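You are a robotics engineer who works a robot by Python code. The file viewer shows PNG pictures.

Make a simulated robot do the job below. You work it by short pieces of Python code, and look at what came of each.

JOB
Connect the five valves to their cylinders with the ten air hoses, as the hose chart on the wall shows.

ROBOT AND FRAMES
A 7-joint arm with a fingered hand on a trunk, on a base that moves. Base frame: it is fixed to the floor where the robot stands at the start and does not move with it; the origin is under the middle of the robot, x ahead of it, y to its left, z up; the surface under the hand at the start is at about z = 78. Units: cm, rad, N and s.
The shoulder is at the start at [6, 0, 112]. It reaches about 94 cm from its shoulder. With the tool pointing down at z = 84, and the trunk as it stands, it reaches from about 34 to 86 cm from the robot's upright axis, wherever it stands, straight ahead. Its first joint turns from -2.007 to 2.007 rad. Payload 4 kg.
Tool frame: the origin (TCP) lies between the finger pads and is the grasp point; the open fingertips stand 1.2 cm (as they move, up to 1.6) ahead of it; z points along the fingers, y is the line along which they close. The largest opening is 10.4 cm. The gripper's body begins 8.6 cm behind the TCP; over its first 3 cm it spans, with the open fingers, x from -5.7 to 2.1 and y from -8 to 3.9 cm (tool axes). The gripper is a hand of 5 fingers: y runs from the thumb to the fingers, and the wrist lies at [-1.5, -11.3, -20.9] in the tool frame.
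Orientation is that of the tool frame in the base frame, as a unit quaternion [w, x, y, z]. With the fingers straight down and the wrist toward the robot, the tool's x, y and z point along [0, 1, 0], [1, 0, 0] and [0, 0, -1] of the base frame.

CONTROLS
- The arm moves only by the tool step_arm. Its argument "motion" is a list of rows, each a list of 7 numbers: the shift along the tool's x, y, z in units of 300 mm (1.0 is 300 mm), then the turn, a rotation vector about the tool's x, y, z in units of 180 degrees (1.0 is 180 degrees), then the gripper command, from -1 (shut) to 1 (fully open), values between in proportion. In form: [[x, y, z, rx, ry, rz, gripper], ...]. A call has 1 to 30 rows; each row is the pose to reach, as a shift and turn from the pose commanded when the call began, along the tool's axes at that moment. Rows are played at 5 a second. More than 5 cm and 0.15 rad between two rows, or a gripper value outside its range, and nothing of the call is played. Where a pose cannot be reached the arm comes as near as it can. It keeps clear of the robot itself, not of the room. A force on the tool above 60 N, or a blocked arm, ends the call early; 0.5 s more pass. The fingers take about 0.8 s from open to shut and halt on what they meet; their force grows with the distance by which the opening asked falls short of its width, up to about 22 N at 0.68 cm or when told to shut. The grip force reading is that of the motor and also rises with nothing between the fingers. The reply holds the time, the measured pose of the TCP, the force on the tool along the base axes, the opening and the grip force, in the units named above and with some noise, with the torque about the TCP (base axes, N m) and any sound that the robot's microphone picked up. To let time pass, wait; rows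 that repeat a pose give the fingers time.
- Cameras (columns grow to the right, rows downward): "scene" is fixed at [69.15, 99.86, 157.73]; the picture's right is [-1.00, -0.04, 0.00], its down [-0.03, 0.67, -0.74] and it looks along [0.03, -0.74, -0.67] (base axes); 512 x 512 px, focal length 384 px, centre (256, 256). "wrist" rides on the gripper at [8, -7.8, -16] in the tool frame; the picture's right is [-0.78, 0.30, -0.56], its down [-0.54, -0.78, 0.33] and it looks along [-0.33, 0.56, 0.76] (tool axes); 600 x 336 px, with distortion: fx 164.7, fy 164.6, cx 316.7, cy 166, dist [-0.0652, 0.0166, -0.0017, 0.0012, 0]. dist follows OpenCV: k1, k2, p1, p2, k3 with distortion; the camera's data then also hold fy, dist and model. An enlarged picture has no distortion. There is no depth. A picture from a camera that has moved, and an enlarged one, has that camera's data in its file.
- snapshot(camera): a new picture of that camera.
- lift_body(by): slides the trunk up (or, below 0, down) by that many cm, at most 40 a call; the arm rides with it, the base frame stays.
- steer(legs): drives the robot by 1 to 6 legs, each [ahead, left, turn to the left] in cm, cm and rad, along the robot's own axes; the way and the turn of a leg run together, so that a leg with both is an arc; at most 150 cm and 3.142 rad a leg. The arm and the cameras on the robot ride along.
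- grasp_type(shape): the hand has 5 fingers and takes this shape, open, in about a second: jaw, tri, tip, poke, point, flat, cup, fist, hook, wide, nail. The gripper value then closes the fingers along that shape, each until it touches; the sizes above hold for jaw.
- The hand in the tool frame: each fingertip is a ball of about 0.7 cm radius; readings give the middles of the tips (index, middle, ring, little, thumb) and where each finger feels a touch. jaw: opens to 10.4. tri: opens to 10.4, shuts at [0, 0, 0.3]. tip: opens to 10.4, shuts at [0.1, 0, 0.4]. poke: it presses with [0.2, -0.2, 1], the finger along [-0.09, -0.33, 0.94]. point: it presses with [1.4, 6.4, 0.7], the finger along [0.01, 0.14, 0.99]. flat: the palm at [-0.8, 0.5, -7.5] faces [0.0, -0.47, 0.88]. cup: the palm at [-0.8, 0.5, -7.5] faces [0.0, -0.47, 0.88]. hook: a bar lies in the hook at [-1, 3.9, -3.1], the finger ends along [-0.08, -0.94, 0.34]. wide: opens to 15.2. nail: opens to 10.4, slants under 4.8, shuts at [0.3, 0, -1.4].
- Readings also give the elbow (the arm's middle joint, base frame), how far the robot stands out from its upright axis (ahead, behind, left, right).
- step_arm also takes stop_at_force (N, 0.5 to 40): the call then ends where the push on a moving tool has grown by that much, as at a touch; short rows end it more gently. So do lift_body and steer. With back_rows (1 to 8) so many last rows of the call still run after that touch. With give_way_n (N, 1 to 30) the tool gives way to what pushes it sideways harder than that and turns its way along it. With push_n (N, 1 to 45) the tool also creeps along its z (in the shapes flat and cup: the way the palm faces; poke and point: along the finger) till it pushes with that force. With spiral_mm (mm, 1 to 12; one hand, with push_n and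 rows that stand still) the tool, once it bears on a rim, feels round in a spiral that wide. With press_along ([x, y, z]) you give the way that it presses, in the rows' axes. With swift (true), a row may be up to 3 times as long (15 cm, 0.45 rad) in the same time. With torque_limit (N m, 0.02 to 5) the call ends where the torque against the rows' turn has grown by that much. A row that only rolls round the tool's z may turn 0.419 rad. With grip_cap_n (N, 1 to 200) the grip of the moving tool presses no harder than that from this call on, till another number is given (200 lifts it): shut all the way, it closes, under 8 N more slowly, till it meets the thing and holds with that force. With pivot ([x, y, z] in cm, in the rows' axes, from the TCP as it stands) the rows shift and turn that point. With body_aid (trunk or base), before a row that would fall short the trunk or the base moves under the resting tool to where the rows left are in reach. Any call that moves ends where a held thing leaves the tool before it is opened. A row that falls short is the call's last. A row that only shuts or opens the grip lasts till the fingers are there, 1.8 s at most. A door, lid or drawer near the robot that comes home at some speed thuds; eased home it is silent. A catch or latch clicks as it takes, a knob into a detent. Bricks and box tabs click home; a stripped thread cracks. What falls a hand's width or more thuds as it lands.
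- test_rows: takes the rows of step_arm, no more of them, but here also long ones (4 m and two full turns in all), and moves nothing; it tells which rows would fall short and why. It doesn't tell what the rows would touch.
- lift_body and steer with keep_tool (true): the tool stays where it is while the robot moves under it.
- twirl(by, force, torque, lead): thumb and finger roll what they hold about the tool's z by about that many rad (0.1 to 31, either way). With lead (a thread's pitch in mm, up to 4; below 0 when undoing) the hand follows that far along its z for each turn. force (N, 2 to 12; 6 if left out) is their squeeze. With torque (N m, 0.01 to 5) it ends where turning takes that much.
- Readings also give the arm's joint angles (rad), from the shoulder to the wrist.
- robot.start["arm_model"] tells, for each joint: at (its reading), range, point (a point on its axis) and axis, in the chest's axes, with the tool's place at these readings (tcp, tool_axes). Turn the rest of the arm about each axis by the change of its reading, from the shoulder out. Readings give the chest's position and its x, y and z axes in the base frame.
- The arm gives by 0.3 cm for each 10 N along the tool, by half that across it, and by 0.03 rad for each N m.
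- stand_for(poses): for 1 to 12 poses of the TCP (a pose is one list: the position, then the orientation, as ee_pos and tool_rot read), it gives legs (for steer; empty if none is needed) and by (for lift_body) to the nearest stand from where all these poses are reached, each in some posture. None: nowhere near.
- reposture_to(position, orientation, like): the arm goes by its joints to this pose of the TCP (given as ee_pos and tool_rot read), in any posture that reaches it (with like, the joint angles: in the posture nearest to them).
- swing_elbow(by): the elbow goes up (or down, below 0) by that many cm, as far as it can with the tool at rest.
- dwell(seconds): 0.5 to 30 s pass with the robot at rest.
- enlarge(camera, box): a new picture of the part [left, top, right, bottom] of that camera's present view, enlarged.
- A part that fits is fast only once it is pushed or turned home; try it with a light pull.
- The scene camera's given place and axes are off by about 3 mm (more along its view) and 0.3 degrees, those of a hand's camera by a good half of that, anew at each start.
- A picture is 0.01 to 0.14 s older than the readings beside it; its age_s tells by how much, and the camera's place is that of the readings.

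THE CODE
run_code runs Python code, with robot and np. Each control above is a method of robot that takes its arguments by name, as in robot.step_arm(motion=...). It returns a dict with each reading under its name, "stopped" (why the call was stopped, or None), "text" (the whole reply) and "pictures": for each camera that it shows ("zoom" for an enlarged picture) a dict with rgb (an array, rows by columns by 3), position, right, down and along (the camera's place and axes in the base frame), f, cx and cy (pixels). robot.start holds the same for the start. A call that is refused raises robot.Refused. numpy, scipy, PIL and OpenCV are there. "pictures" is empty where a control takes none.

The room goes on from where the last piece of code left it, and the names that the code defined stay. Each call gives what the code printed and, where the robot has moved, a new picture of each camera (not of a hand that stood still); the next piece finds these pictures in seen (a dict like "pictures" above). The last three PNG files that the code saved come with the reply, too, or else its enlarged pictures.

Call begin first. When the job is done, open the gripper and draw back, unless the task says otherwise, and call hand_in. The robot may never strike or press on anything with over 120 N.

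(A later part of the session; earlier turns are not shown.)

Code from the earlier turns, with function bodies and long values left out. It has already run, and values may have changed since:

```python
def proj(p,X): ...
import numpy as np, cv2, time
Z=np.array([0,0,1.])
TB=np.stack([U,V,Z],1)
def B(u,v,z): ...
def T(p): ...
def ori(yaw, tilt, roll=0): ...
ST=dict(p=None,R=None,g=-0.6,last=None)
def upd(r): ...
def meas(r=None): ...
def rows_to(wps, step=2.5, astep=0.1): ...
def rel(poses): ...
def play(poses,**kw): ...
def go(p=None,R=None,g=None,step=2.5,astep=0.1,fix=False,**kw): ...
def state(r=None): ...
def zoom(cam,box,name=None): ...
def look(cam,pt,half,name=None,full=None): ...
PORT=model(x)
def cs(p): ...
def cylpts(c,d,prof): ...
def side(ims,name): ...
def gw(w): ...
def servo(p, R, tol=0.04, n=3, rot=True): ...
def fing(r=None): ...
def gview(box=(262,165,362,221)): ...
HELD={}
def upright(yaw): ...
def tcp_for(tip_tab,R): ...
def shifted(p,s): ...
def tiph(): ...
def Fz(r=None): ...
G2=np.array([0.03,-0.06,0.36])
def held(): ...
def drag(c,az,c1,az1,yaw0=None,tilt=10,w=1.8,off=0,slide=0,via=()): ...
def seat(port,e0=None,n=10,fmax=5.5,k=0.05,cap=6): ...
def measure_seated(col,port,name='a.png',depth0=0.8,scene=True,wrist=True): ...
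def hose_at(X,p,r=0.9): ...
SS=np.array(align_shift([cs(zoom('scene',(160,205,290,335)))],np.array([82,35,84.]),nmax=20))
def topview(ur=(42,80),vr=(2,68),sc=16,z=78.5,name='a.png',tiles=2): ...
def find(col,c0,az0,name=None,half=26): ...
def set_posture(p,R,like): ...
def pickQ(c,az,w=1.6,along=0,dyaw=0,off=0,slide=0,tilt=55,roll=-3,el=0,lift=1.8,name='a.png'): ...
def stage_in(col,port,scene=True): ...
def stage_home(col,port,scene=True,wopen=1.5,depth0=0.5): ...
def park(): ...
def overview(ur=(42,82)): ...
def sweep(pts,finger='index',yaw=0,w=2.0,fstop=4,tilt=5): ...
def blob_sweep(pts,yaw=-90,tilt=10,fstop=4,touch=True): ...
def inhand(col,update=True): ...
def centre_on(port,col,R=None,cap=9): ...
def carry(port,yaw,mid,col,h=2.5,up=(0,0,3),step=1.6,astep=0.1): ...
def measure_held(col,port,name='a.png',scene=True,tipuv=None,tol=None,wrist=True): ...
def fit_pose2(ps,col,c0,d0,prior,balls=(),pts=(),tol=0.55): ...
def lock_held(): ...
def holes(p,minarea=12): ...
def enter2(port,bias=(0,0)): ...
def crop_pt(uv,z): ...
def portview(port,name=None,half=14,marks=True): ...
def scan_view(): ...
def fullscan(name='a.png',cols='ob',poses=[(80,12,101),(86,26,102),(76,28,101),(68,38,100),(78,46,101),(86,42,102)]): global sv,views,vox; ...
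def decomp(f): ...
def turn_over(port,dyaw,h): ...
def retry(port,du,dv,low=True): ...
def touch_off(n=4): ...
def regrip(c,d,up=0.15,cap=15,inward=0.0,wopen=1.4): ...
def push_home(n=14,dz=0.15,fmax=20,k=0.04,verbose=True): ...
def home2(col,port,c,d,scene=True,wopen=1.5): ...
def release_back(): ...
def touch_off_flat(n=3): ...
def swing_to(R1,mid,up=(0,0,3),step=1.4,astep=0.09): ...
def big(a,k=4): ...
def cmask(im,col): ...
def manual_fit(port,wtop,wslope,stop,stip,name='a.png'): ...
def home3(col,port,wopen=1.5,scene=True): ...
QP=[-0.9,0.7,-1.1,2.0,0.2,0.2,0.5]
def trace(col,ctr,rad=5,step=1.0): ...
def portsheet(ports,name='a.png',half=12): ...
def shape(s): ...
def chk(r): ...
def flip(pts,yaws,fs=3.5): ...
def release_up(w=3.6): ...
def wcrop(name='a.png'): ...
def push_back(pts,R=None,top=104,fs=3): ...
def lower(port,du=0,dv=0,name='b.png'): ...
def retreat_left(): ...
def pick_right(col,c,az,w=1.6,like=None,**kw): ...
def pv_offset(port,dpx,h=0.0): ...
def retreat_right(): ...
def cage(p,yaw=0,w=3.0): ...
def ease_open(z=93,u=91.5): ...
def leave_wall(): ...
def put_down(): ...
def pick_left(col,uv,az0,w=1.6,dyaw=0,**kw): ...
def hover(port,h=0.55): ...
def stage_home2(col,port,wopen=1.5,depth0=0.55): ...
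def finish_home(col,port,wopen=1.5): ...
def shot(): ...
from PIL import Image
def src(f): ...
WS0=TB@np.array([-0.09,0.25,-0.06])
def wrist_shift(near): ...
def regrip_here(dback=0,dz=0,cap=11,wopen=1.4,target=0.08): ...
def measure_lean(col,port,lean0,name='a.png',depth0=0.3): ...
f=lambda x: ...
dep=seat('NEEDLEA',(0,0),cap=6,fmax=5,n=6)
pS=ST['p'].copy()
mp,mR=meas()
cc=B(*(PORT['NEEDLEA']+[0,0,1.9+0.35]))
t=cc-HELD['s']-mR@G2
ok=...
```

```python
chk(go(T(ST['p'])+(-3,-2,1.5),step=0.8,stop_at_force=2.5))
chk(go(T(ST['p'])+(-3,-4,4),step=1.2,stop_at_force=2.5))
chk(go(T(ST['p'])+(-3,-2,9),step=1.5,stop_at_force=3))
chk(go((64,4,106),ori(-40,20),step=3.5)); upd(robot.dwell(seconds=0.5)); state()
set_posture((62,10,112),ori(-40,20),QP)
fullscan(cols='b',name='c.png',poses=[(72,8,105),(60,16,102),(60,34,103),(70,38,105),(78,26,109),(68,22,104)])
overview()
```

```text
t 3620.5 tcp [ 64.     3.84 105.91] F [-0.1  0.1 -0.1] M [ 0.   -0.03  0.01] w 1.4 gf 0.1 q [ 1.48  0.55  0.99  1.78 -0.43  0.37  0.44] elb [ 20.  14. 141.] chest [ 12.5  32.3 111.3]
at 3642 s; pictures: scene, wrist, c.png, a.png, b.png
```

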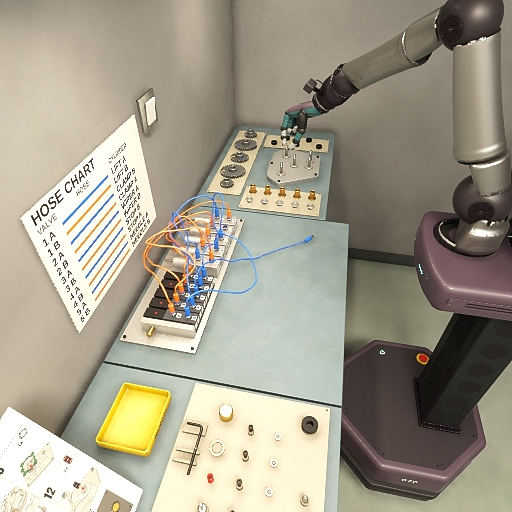

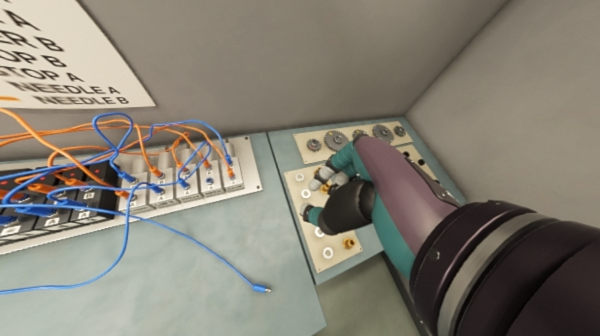

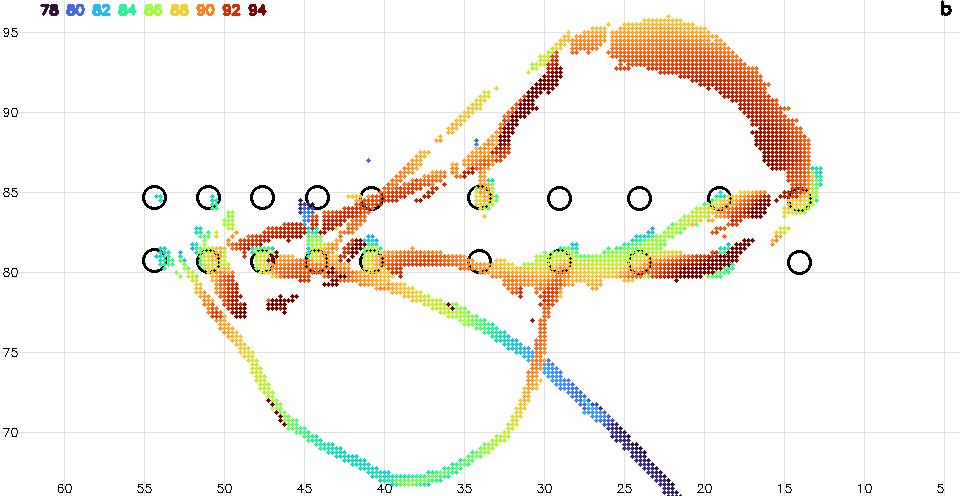

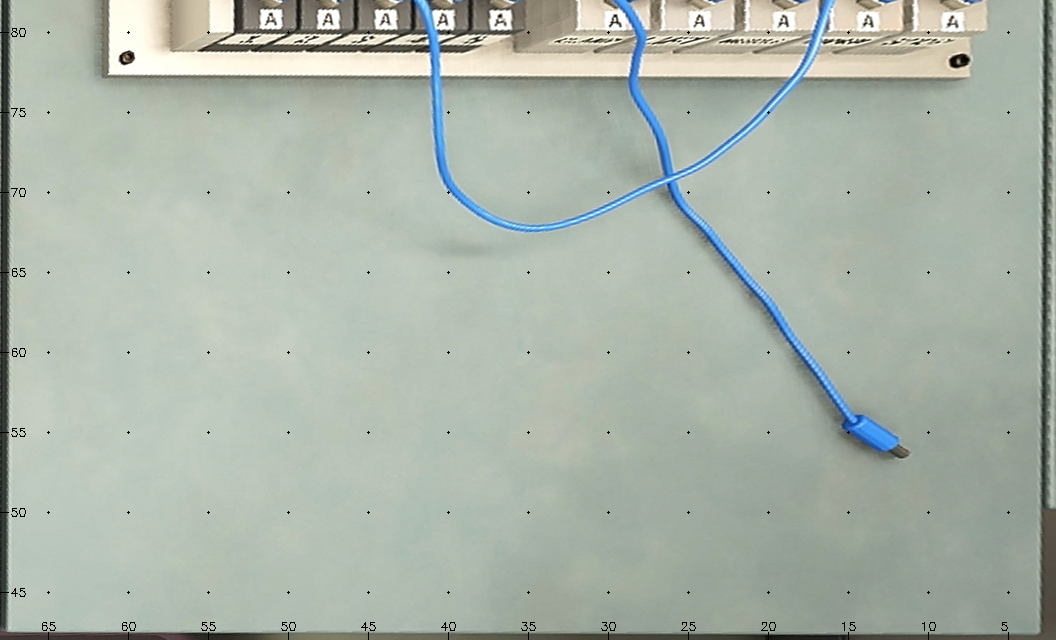

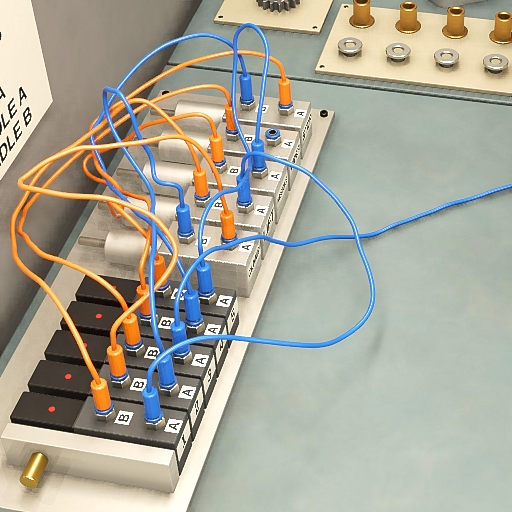

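```python
c5,az5=find('b',(54.9,13.6),-123,name='c.png')
set_posture((62,10,108),ori(-30,15),QP)
chk(go((55.5,13.5,92),ori(az5+90,10,2),step=3))
drag(c5,az5,(56.2,11.4),-133,yaw0=az5+90,via=[((54.7,13.2),-146)])
chk(go((60,8,100),ori(-30,15),step=3)); chk(go((64,4,106),ori(-40,20),step=3.5)); upd(robot.dwell(seconds=2))
topview(ur=(46,74),vr=(2,32),sc=32,name='a.png')
```

```text
plug [54.92 13.66 78.6 ] az -124.1 el 0 res 0.91
STOPPED: stopped in row 10: the force on the tool changed by as much as was asked; the commanded pose now lies on the row's line, as far along as the tool got
[78.89, 79.17] [-0.2  0.   1.7]
  w 0.35 gf 2.8 idx [0.13, 1.0, 0.44] thb [0.04, -1.04, 0.22] touch [[0.11, 0.67, 0.67], None, None, None, [0.03, -0.5, 0.52]]
[78.96, 79.24] [-1.4  1.3  5.2]
  w 0.38 gf 3.4 idx [0.13, 1.0, 0.44] thb [0.04, -1.04, 0.22] touch [[0.03, 0.53, 0.58], None, None, None, [0.05, -0.66, 0.66]]
at 3664 s; pictures: scene, wrist, c.png, a.png
```

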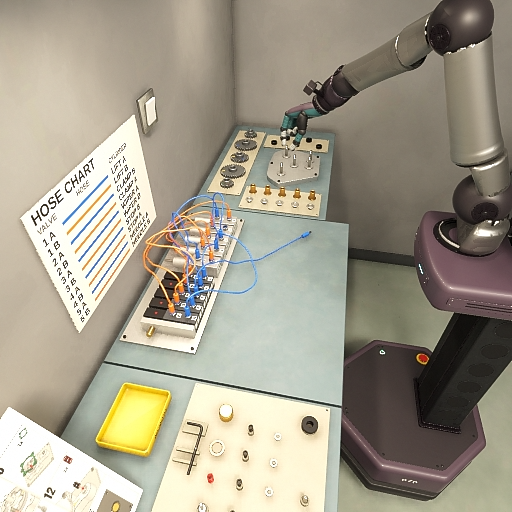

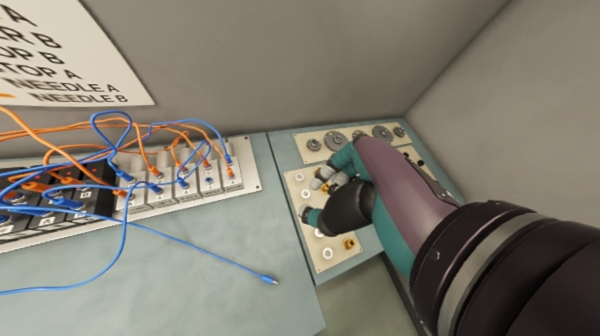

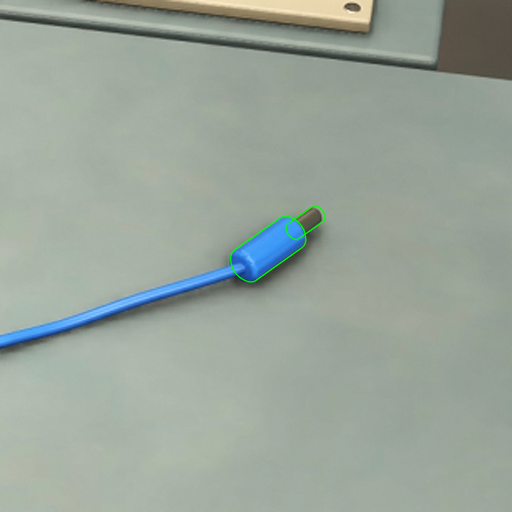

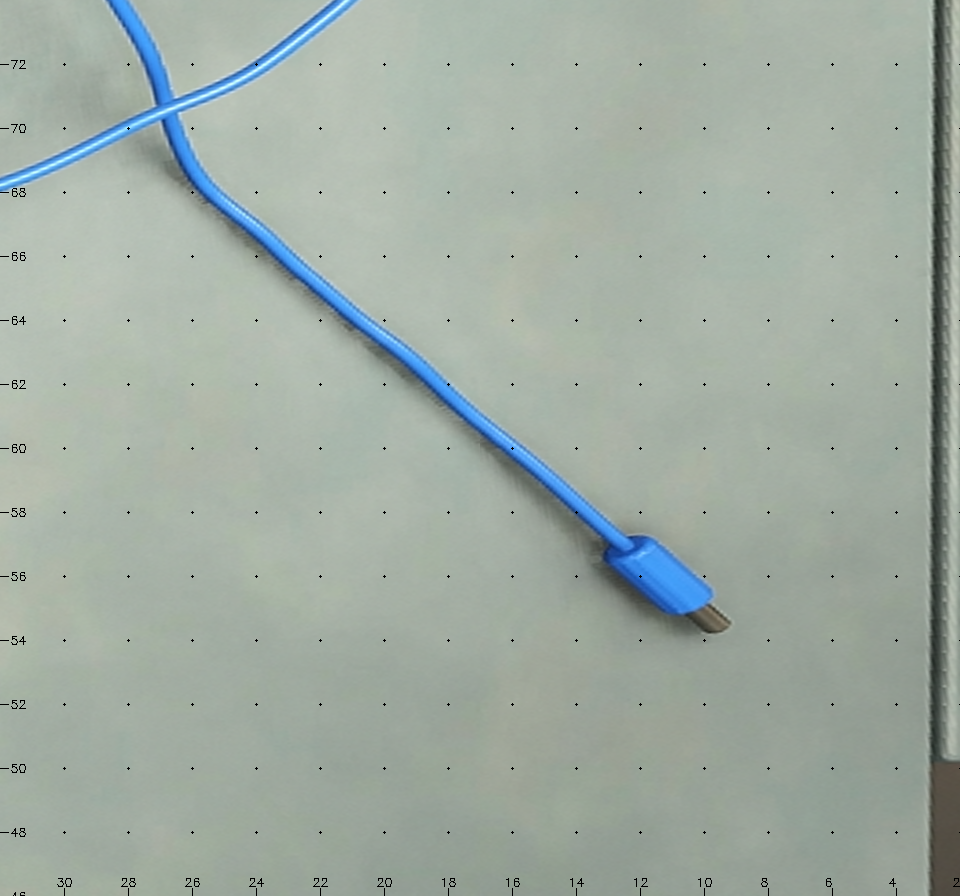

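```python
c1,az1=find('b',(56.0,11.5),-134,name='c.png')
chk(go((62,10,108),ori(-20,5),step=3.5))
set_posture((58,14,100),ori(az1+90,-50,-3),[-1.0,1.05,-1.25,1.9,-0.15,0.7,0.6]); state()
Rg=ori(az1+90,-55,-3)
poses=[(B(c1[0],c1[1],84),Rg,0),(B(c1[0],c1[1],78.5),Rg,0),(B(c1[0],c1[1],84),Rg,0)]
t=robot.test_rows(motion=rel(poses))['text']; print(t)
if 'every row' in t:
    HELD['tight']=False
    ok=pickQ(c1,az1,w=1.6); print(ok)
    if ok:
        go(T(ST['p'])+(0.7,0.7,3.5),step=0.6); fing()
        off,im=inhand('b'); side([im],'b.png'); touch_off_flat(2); state()
        HELD['c']=HELD['c0'].copy(); HELD['d']=HELD['d0'].copy()
        Image.fromarray(gview()['rgb']).save('c.png')
```

```text
plug [56.   11.53 78.6 ] az -132.1 el 0 res 1.13
t 3668.6 tcp [ 58.12  13.97 100.08] F [ 0.3  1.  -0.4] M [-0.03 -0.    0.  ] w 1.84 gf 0.1 q [-0.9   1.05 -1.25  1.9  -0.17  0.62  0.57] elb [ 37.  56. 129.] chest [ 12.6  32.5 111.4]
every row is in reach
fingertips at the last pose, as now bent (base frame): [[57.9, 1.0, 83.9], [59.5, 5.0, 87.3], [59.0, 5.2, 89.2], [58.7, 5.3, 90.5], [55.8, 3.8, 83.7]]
STOPPED: stopped in row 16: the force on the tool changed by as much as was asked; the commanded pose now lies on the row's line, as far along as the tool got
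 down [ 0.26  0.2  -0.05] [78.9, 78.87] [-0.4  0.3  0.8] [None, None, None, None, [0.23, -2.0, 1.13]]
 shut [78.71, 78.82] [0.4 0.7 1.3] 0.55
 pressed 3 [78.59, 78.79] [ 1.4 -0.   6.2]
  w 0.56 gf 2.3 idx [0.05, 1.09, 0.57] thb [-0.06, -1.18, 0.21] touch [[0.16, 1.06, 0.99], None, None, None, [0.09, -0.93, 0.68]]
  w 0.46 gf 3.0 idx [0.15, 0.97, 0.53] thb [0.07, -1.25, 0.33] touch [[0.23, 0.46, 0.51], None, None, None, [0.34, -0.79, 0.51]]
 spread 2.22
True
  w 0.5 gf 3.1 idx [0.15, 0.97, 0.53] thb [0.02, -1.26, 0.33] touch [[0.13, 0.5, 0.53], None, None, None, [0.24, -0.72, 0.47]]
  inhand off 0.06 angle 35.5 c [ 0.11 -0.18  0.49] gf 3.1 w 0.5 n [81]
  touch normals [0.07 0.27] gf 3.4 w 0.47
t 3686.6 tcp [56.76 12.32 83.94] F [ 0.3 -0.2 -0.4] M [0.01 0.02 0.  ] w 0.47 gf 3.4 q [-0.8   1.46 -1.03  1.82 -0.05  0.5   0.78] elb [ 43.  58. 115.] chest [ 12.6  32.5 111.4]
at 3687 s; pictures: scene, wrist, a.png, b.png, c.png
```

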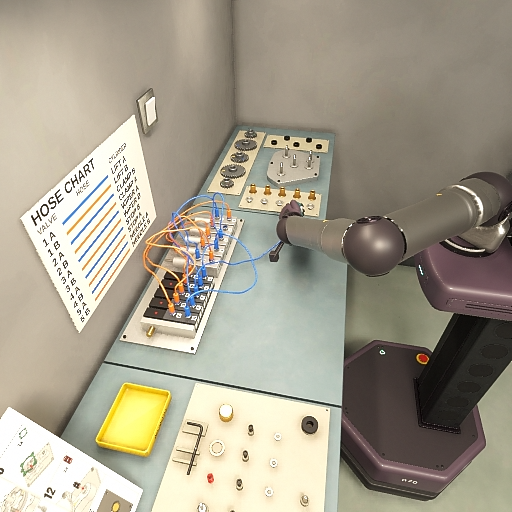

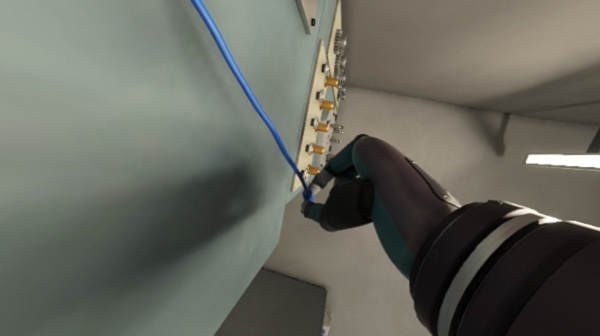

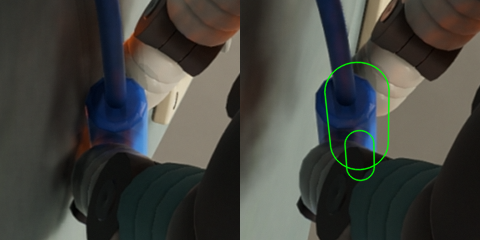

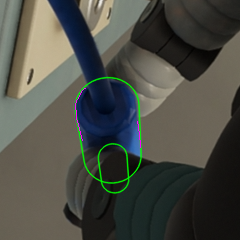

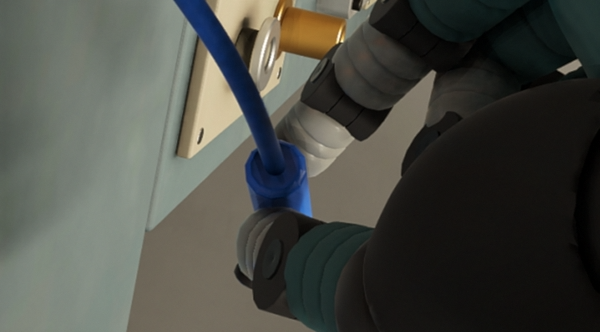

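```python
HELD['c0']=np.array([0.13,-0.12,0.52]); HELD['c']=HELD['c0'].copy()
R1=upright(-80)
ok=swing_to(R1,(62,12,87.5),up=(0.5,0.3,0.5),step=1.1,astep=0.09); print(ok)
if ok:
    s1=shot(); off,im=inhand('b')
    p1=tcp_for(PORT['WIPERA']+[0,0,2.0],R1); print(p1)
    r=play(rows_to([(B(70,11,91),R1,-1),(B(75,15,90.5),R1,-1),(B(76.5,p1[1],p1[2]+0.3),R1,-1)],1.3)); state(); fing()
    Image.fromarray(np.hstack([s1,shot()])).save('a.png')
Image.fromarray(zoom('scene',(160,175,300,315))['rgb']).save('b.png')
```

```text
t 3691.1 tcp [61.96 12.14 87.56] F [-0.5  0.1  0.5] M [-0.01 -0.02  0.01] w 0.68 gf 2.8 q [-0.16  0.82 -0.6   2.21  0.08 -0.53  1.41] elb [ 44.  37. 135.] chest [ 12.7  32.5 111.4]
  w 0.68 gf 2.8 idx [0.06, 1.11, 0.43] thb [0.11, -1.13, 0.35] touch [[0.17, 0.62, 0.53], None, None, None, [0.22, -0.53, 0.43]]
True
  inhand off 0.23 angle 36.5 c [0.38 0.07 0.39] gf 2.8 w 0.68 n [109]
[80.138 19.013 88.746]
t 3695.0 tcp [76.19 19.16 89.16] F [ 0.6 -0.3  0. ] M [-0.02 -0.02 -0.01] w 0.55 gf 2.6 q [-0.47  0.99 -0.76  1.81  0.35 -0.1   1.42] elb [ 45.  46. 131.] chest [ 12.7  32.5 111.4]
  w 0.55 gf 2.6 idx [0.06, 1.11, 0.43] thb [-0.02, -1.23, 0.25] touch [[0.1, 0.58, 0.51], None, None, None, [0.17, -0.58, 0.42]]
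at 3695 s; pictures: scene, wrist, a.png, b.png
```

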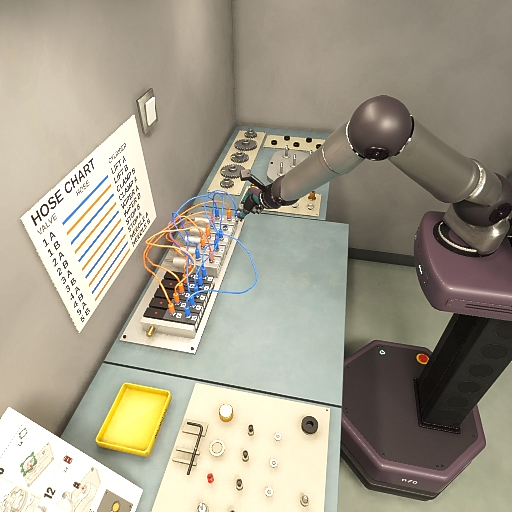

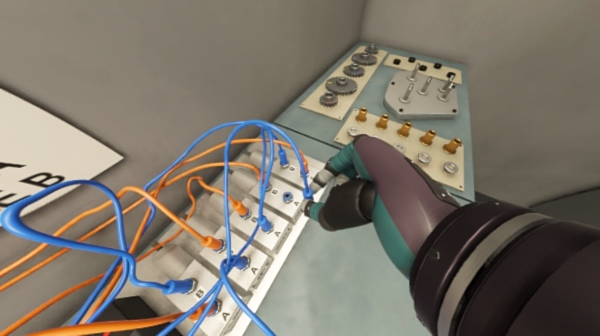

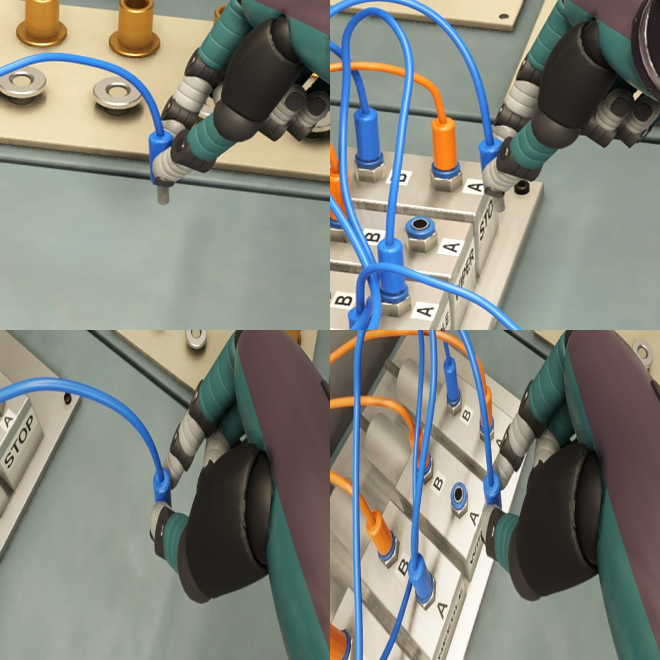

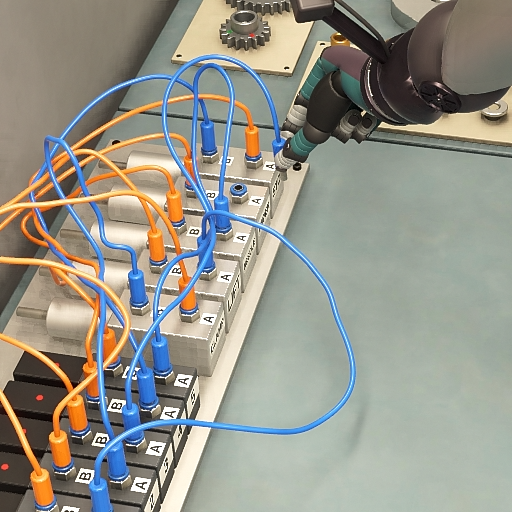

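```python
r=play(rows_to([(B(*p1),R1,-1)],0.8)); state(); fing()
Image.fromarray(zoom('scene',(170,175,270,275))['rgb']).save('b.png')
if held(): e,d=measure_held('b','WIPERA')
```

```text
t 3696.5 tcp [79.97 19.28 88.7 ] F [-0.1 -0.7 -1.2] M [0.   0.04 0.01] w 0.55 gf 3.4 q [-0.45  1.06 -0.78  1.67  0.38 -0.02  1.43] elb [ 46.  46. 129.] chest [ 12.7  32.4 111.4]
  w 0.55 gf 3.4 idx [0.06, 1.11, 0.43] thb [-0.02, -1.23, 0.25] touch [[0.12, 0.63, 0.43], None, None, None, [0.22, -0.57, 0.49]]
  align 0 [0. 0. 0.] res None
  align 1 [ 0.   -0.01  0.02] res 0.0
  tip-port [-0.47  0.49  1.6 ] lean [-6.1 -1.2] c [0.18 0.04 0.63] d [-0.655  0.001  0.756] off 0.3 n [97, 46]
at 3696 s; pictures: scene, wrist, b.png, a.png
```

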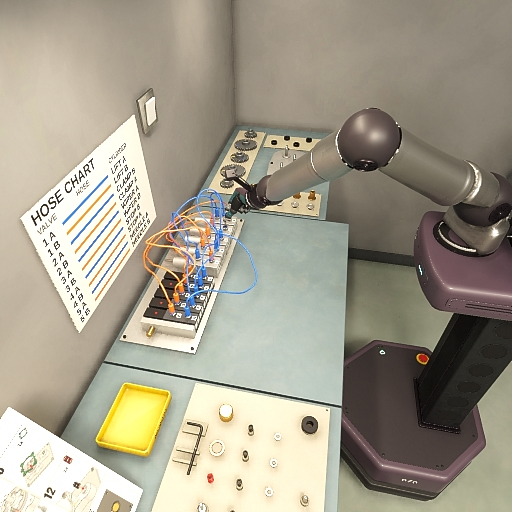

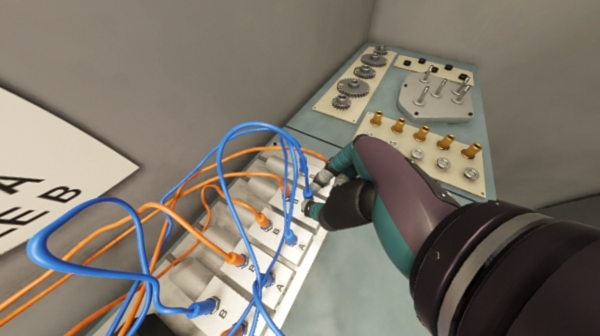

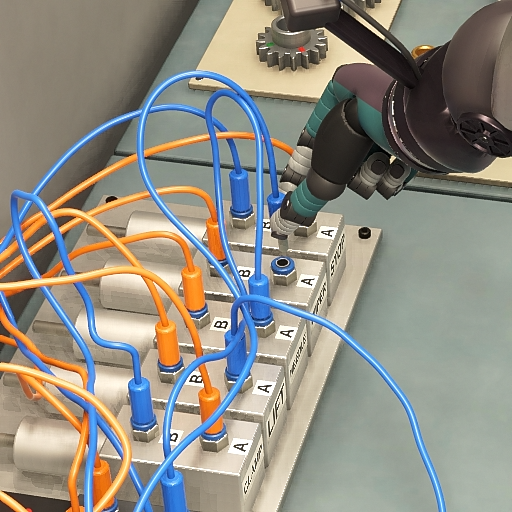

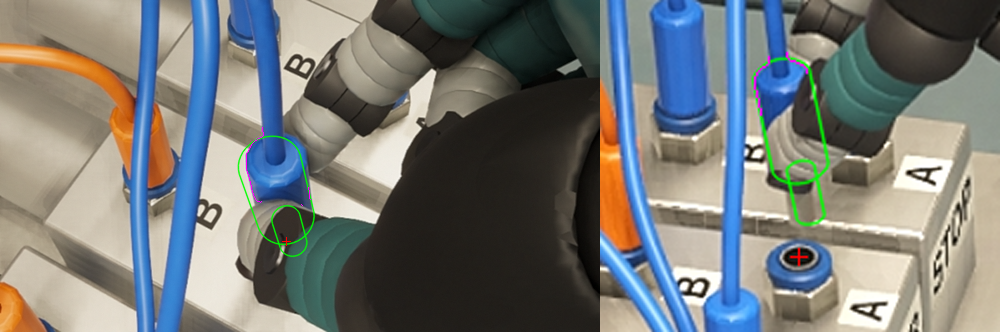

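```python
hover('WIPERA',0.65); fing()
e,d=measure_held('b','WIPERA'); print(Fz().round(1))
```

```text
align 0 [0. 0. 0.] res None
[0.23 0.03 0.82]
  w 0.55 gf 3.0 idx [0.06, 1.11, 0.43] thb [-0.02, -1.23, 0.25] touch [[0.12, 0.56, 0.49], None, None, None, [0.18, -0.61, 0.51]]
  align 0 [0. 0. 0.] res None
  align 1 [-0.   -0.01  0.01] res 0.0
  tip-port [0.28 0.09 0.81] lean [1.7 0.7] c [0.16 0.01 0.64] d [-0.634 -0.006  0.773] off 0.31 n [101, 25]
[ 0.5 -0.5  0.3]
at 3698 s; pictures: scene, wrist, b.png, a.png
```

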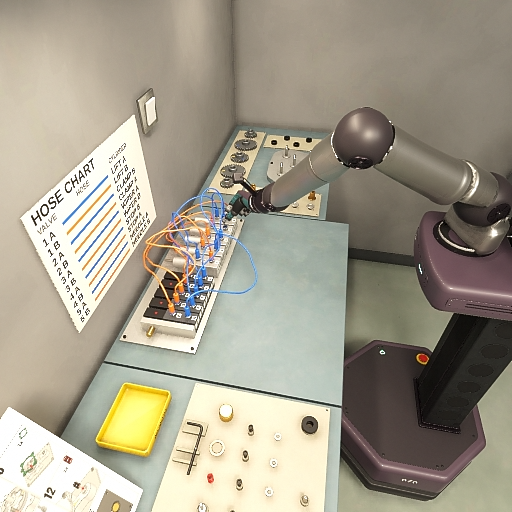

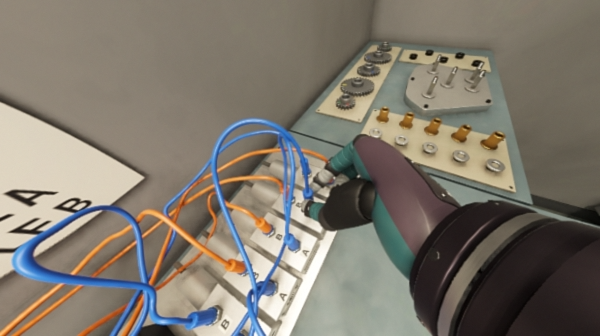

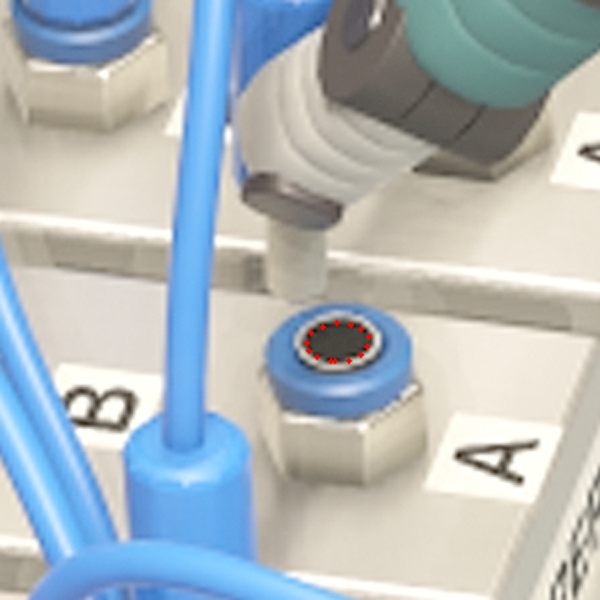

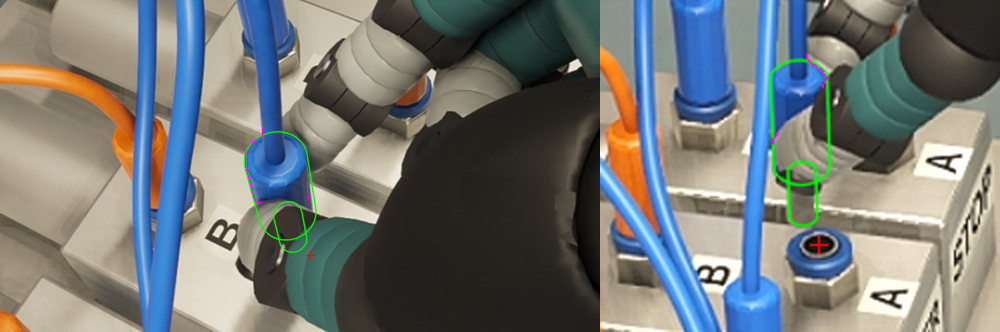

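```python
uv=pv_offset('WIPERA',(-21,-29.5),0.72)
play([(ST['p']+TB@np.array([-uv[0],-uv[1]-0.03,-0.25]),ST['R'],-1)]*3)
print((tiph()-PORT['WIPERA']).round(2))
portview('WIPERA','b.png')
im=np.array(Image.open('b.png')); Image.fromarray(big((255*(im/255.)**0.9).astype(np.uint8),2)).save('b.png')
```

```text
J [[-50.0, -13.2, -2.9], [-6.2, 31.5, -41.1]] tip offset [0.36 0.07]
[-0.19  0.06  0.34]
at 3698 s; pictures: scene, wrist, b.png
```

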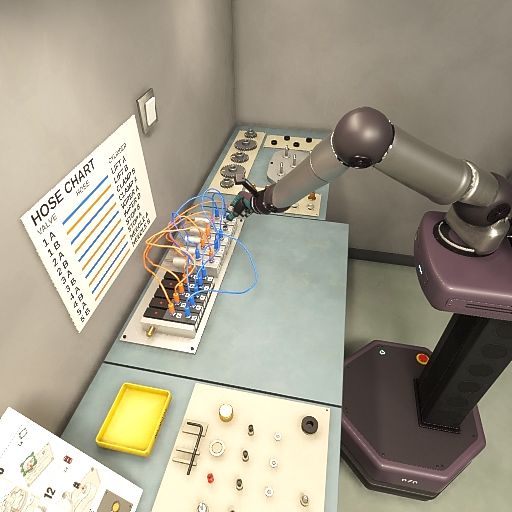

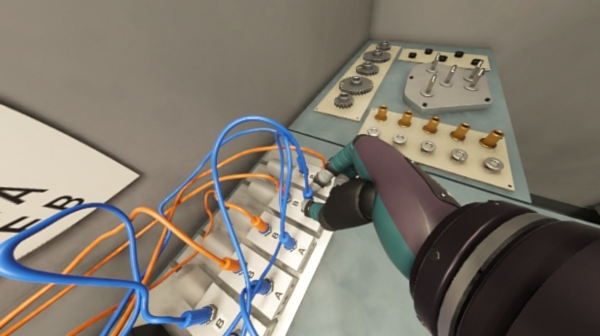

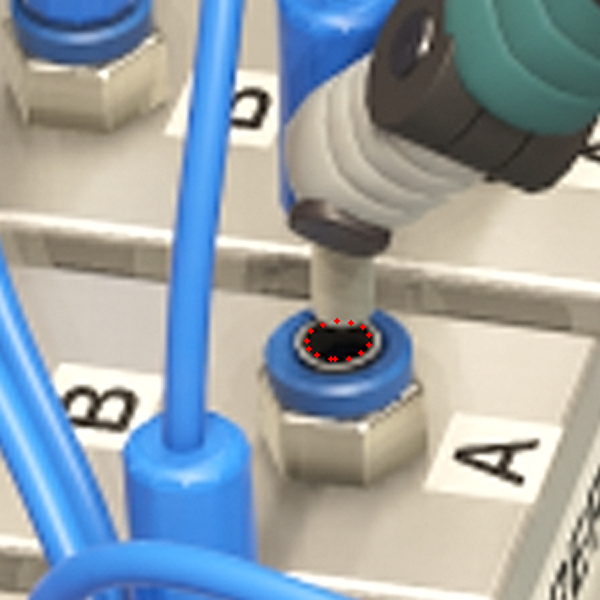

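```python
lower('WIPERA',0.05,0.0)
im=np.array(Image.open('b.png')); Image.fromarray(big((255*(im/255.)**0.8).astype(np.uint8),2)).save('b.png')
```

```text
STOPPED: stopped in row 11: the force on the tool changed by as much as was asked; the commanded pose now lies on the row's line, as far along as the tool got
 lowered by 0.9 [-0.16 -0.07 -0.35] [-0.3  0.5  0.3]
  w 0.7 gf 2.7 idx [0.11, 0.96, 0.42] thb [-0.1, -1.16, 0.33] touch [[0.2, 0.52, 0.35], None, None, None, [0.13, -0.6, 0.38]]
at 3701 s; pictures: scene, wrist, b.png
```

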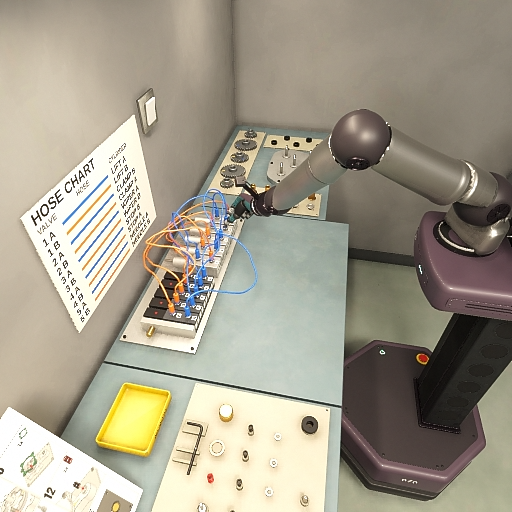

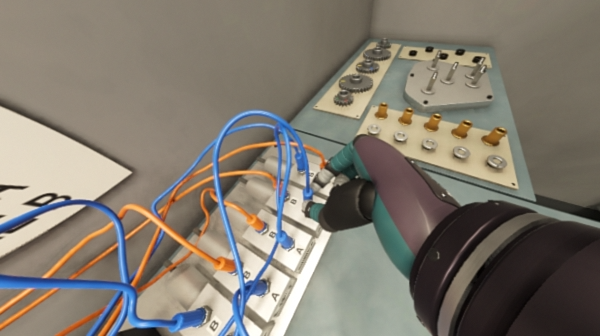

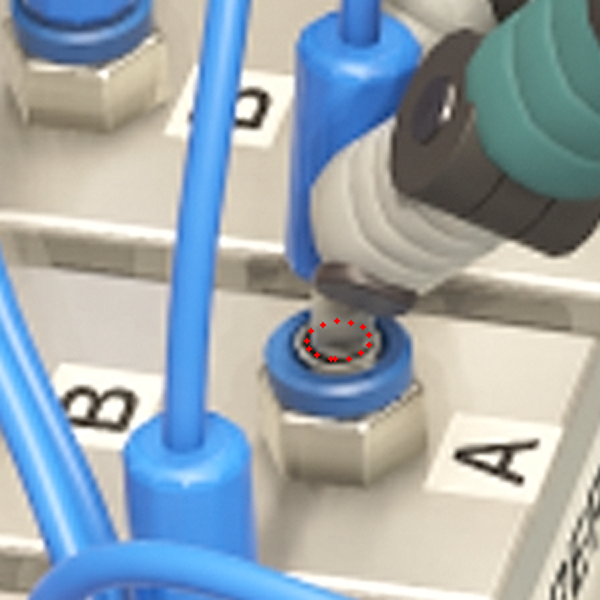

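```python
HELD['tight']=False
dep=seat('WIPERA',(-0.3,-0.1),cap=5,fmax=5,n=5); print(dep); fing()
Image.fromarray(look('scene',PORT['WIPERA']+[0,0,1.2],13)['rgb']).save('b.png')
```

```text
seat [-0.   -0.12 -0.27] [-0.4 -0.5  2.1] 0.63 5.5 []
   seat [-0.09 -0.11 -0.49] [-0.6 -0.5  4. ] 0.48 4.6 []
   seat [ 0.01 -0.16 -0.59] [-0.8 -0.6  4. ] 0.48 4.9 []
   seat [-0.11 -0.2  -0.65] [ 0.3 -0.9  3.4] 0.49 4.6 []
   seat [-0.06 -0.13 -0.77] [-1.   0.3  5.1] 0.47 5.1 []
0.7737018282857804
  w 0.47 gf 5.1 idx [0.11, 1.04, 0.27] thb [-0.03, -1.11, 0.27] touch [[0.22, 0.52, 0.5], None, None, None, [0.15, -0.62, 0.41]]
at 3706 s; pictures: scene, wrist, b.png
```

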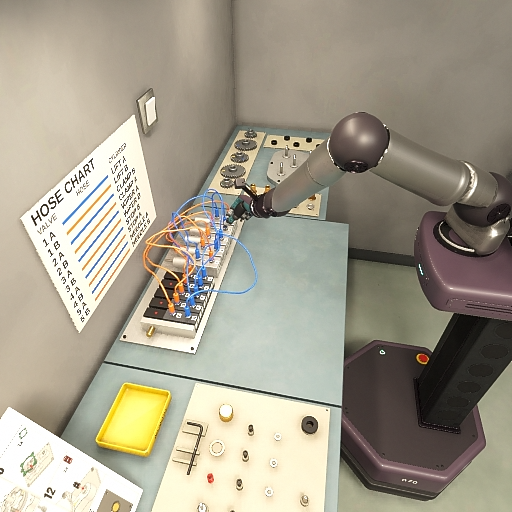

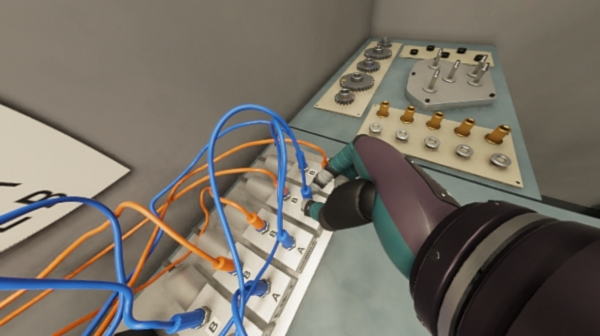

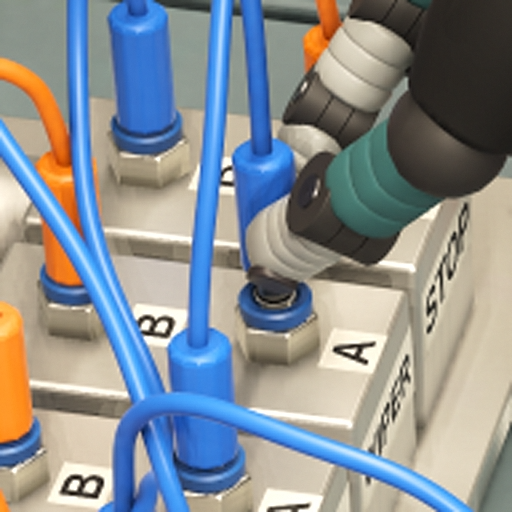

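```python
play([(ST['p']+min(0.05*max(Fz()[2],0),0.3)*Z,ST['R'],-1)]*2,grip_cap_n=4)
ok=regrip_here(-0.15,0.15,cap=11,wopen=1.4); print(ok)
if ok:
    ok=finish_home('b','WIPERA',1.4); print(ok)
state()
```

```text
touch normals [0.15 0.18] gf 4.1 w 0.33
  w 0.2 gf 10.6 idx [0.25, 0.85, 0.51] thb [0.02, -1.16, 0.27] touch [[0.25, 0.44, 0.48], None, None, None, [0.14, -0.65, 0.45]]
True
   [80.14 18.5  86.47] tips [80.48 18.75 86.27] F [-1.1  0.5  2.2] 0.23 10.8 []
   [80.24 18.46 86.41] tips [80.58 18.7  86.21] F [-0.9  1.2  4.3] 0.23 11.2 []
   [80.26 18.46 86.37] tips [80.6  18.67 86.18] F [-0.7  0.2  6.4] 0.18 10.9 []
   [80.14 18.45 86.3 ] tips [80.53 18.68 86.13] F [-1.3 -0.7  8.8] 0.18 11.0 []
   [80.13 18.46 86.21] tips [80.52 18.69 86.04] F [-2.3 -0.1 10. ] 0.23 11.4 []
   [80.1 18.6 86. ] tips [80.49 18.83 85.83] F [-1.2 -0.7 10.4] 0.29 11.0 []
   [80.06 18.57 85.98] tips [80.45 18.8  85.81] F [-0.7 -0.2 11.4] 0.29 10.6 []
   [80.06 18.52 85.98] tips [80.27 18.72 85.79] F [-0.7 -0.6 11.5] 0.29 11.9 []
   [80.   18.56 85.63] tips [80.19 18.84 85.42] F [-0.  -0.5  9.5] 0.26 10.8 ['heard: snap']
   [80.   18.59 85.57] tips [80.18 18.87 85.36] F [ 0.4 -0.1  9.6] 0.26 10.7 []
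  tug WIPERA True [ 0.3 -0.4 -5.3] rise 0.31 []
RESULT WIPERA snap True tug True
True
t 3733.4 tcp [78.24 18.07 87.09] F [-0.5 -0.7 -0.6] M [ 0.04 -0.    0.  ] w 1.54 gf 0.1 q [-0.38  1.05 -0.67  1.77  0.4  -0.26  1.44] elb [ 47.  44. 129.] chest [ 12.7  32.4 111.3]
at 3733 s; pictures: scene, wrist, c.png
```

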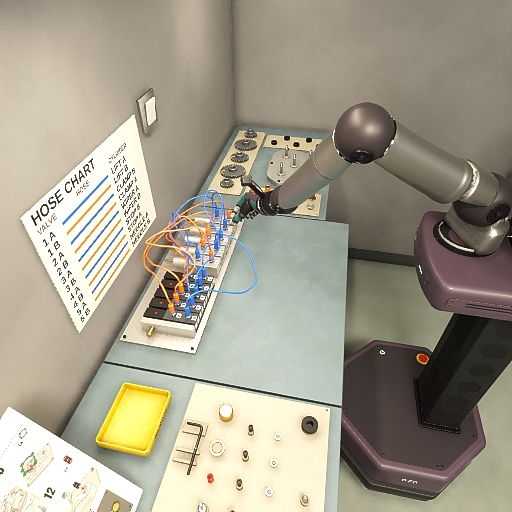

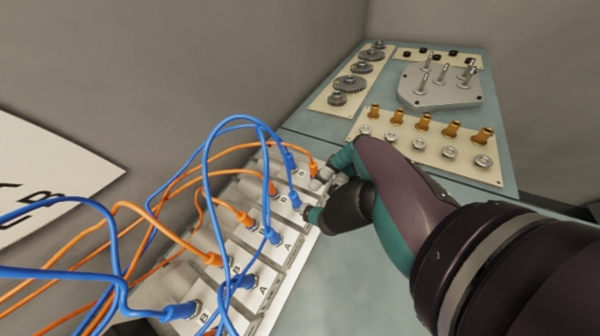

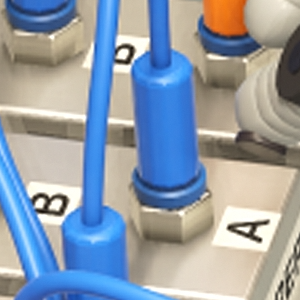

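```python
chk(go(T(ST['p'])+(-4,-1,1.5),step=0.8,stop_at_force=2.5))
chk(go(T(ST['p'])+(-3,-3,4),step=1.2,stop_at_force=2.5))
chk(go(T(ST['p'])+(-3,-2,9),step=1.5,stop_at_force=3))
chk(go((64,4,106),ori(-40,20),step=3.5)); upd(robot.dwell(seconds=1)); state()
def tile(port):
    p=shifted(cs(look('scene',PORT[port]+[0,0,1.0],9)),SS); im=p['rgb'].copy()
    for z,colr in ((2.6,(255,255,0)),):
        q=proj(p,cylpts(B(*PORT[port])+z*Z,Z,[(0,0.6)]))
        for a in q[::3]: cv2.circle(im,(int(a[0]),int(a[1])),2,colr,-1)
    im=im[40:472,130:382].copy(); cv2.putText(im,port,(4,22),0,0.7,(255,0,0),2); return im
cyl=['CLAMP','LIFT','NEEDLE','WIPER','STOP']
Image.fromarray(np.vstack([np.hstack([tile(f'{i}B') for i in range(1,6)]),np.hstack([tile(f'{i}A') for i in range(1,6)])])).save('a.png')
Image.fromarray(np.vstack([np.hstack([tile(c+'B') for c in cyl]),np.hstack([tile(c+'A') for c in cyl])])).save('b.png')
Image.fromarray(zoom('scene',(135,180,285,330))['rgb']).resize((900,900),Image.LANCZOS).save('c.png')
```

```text
t 3747.2 tcp [ 64.25   3.87 105.95] F [ 0.   0.3 -0.3] M [0.02 0.   0.02] w 1.54 gf 0.1 q [ 1.55  0.62  1.11  1.78 -0.67  0.42  0.64] elb [ 19.  12. 140.] chest [ 12.6  32.4 111.4]
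at 3747 s; pictures: scene, wrist, a.png, b.png, c.png
```

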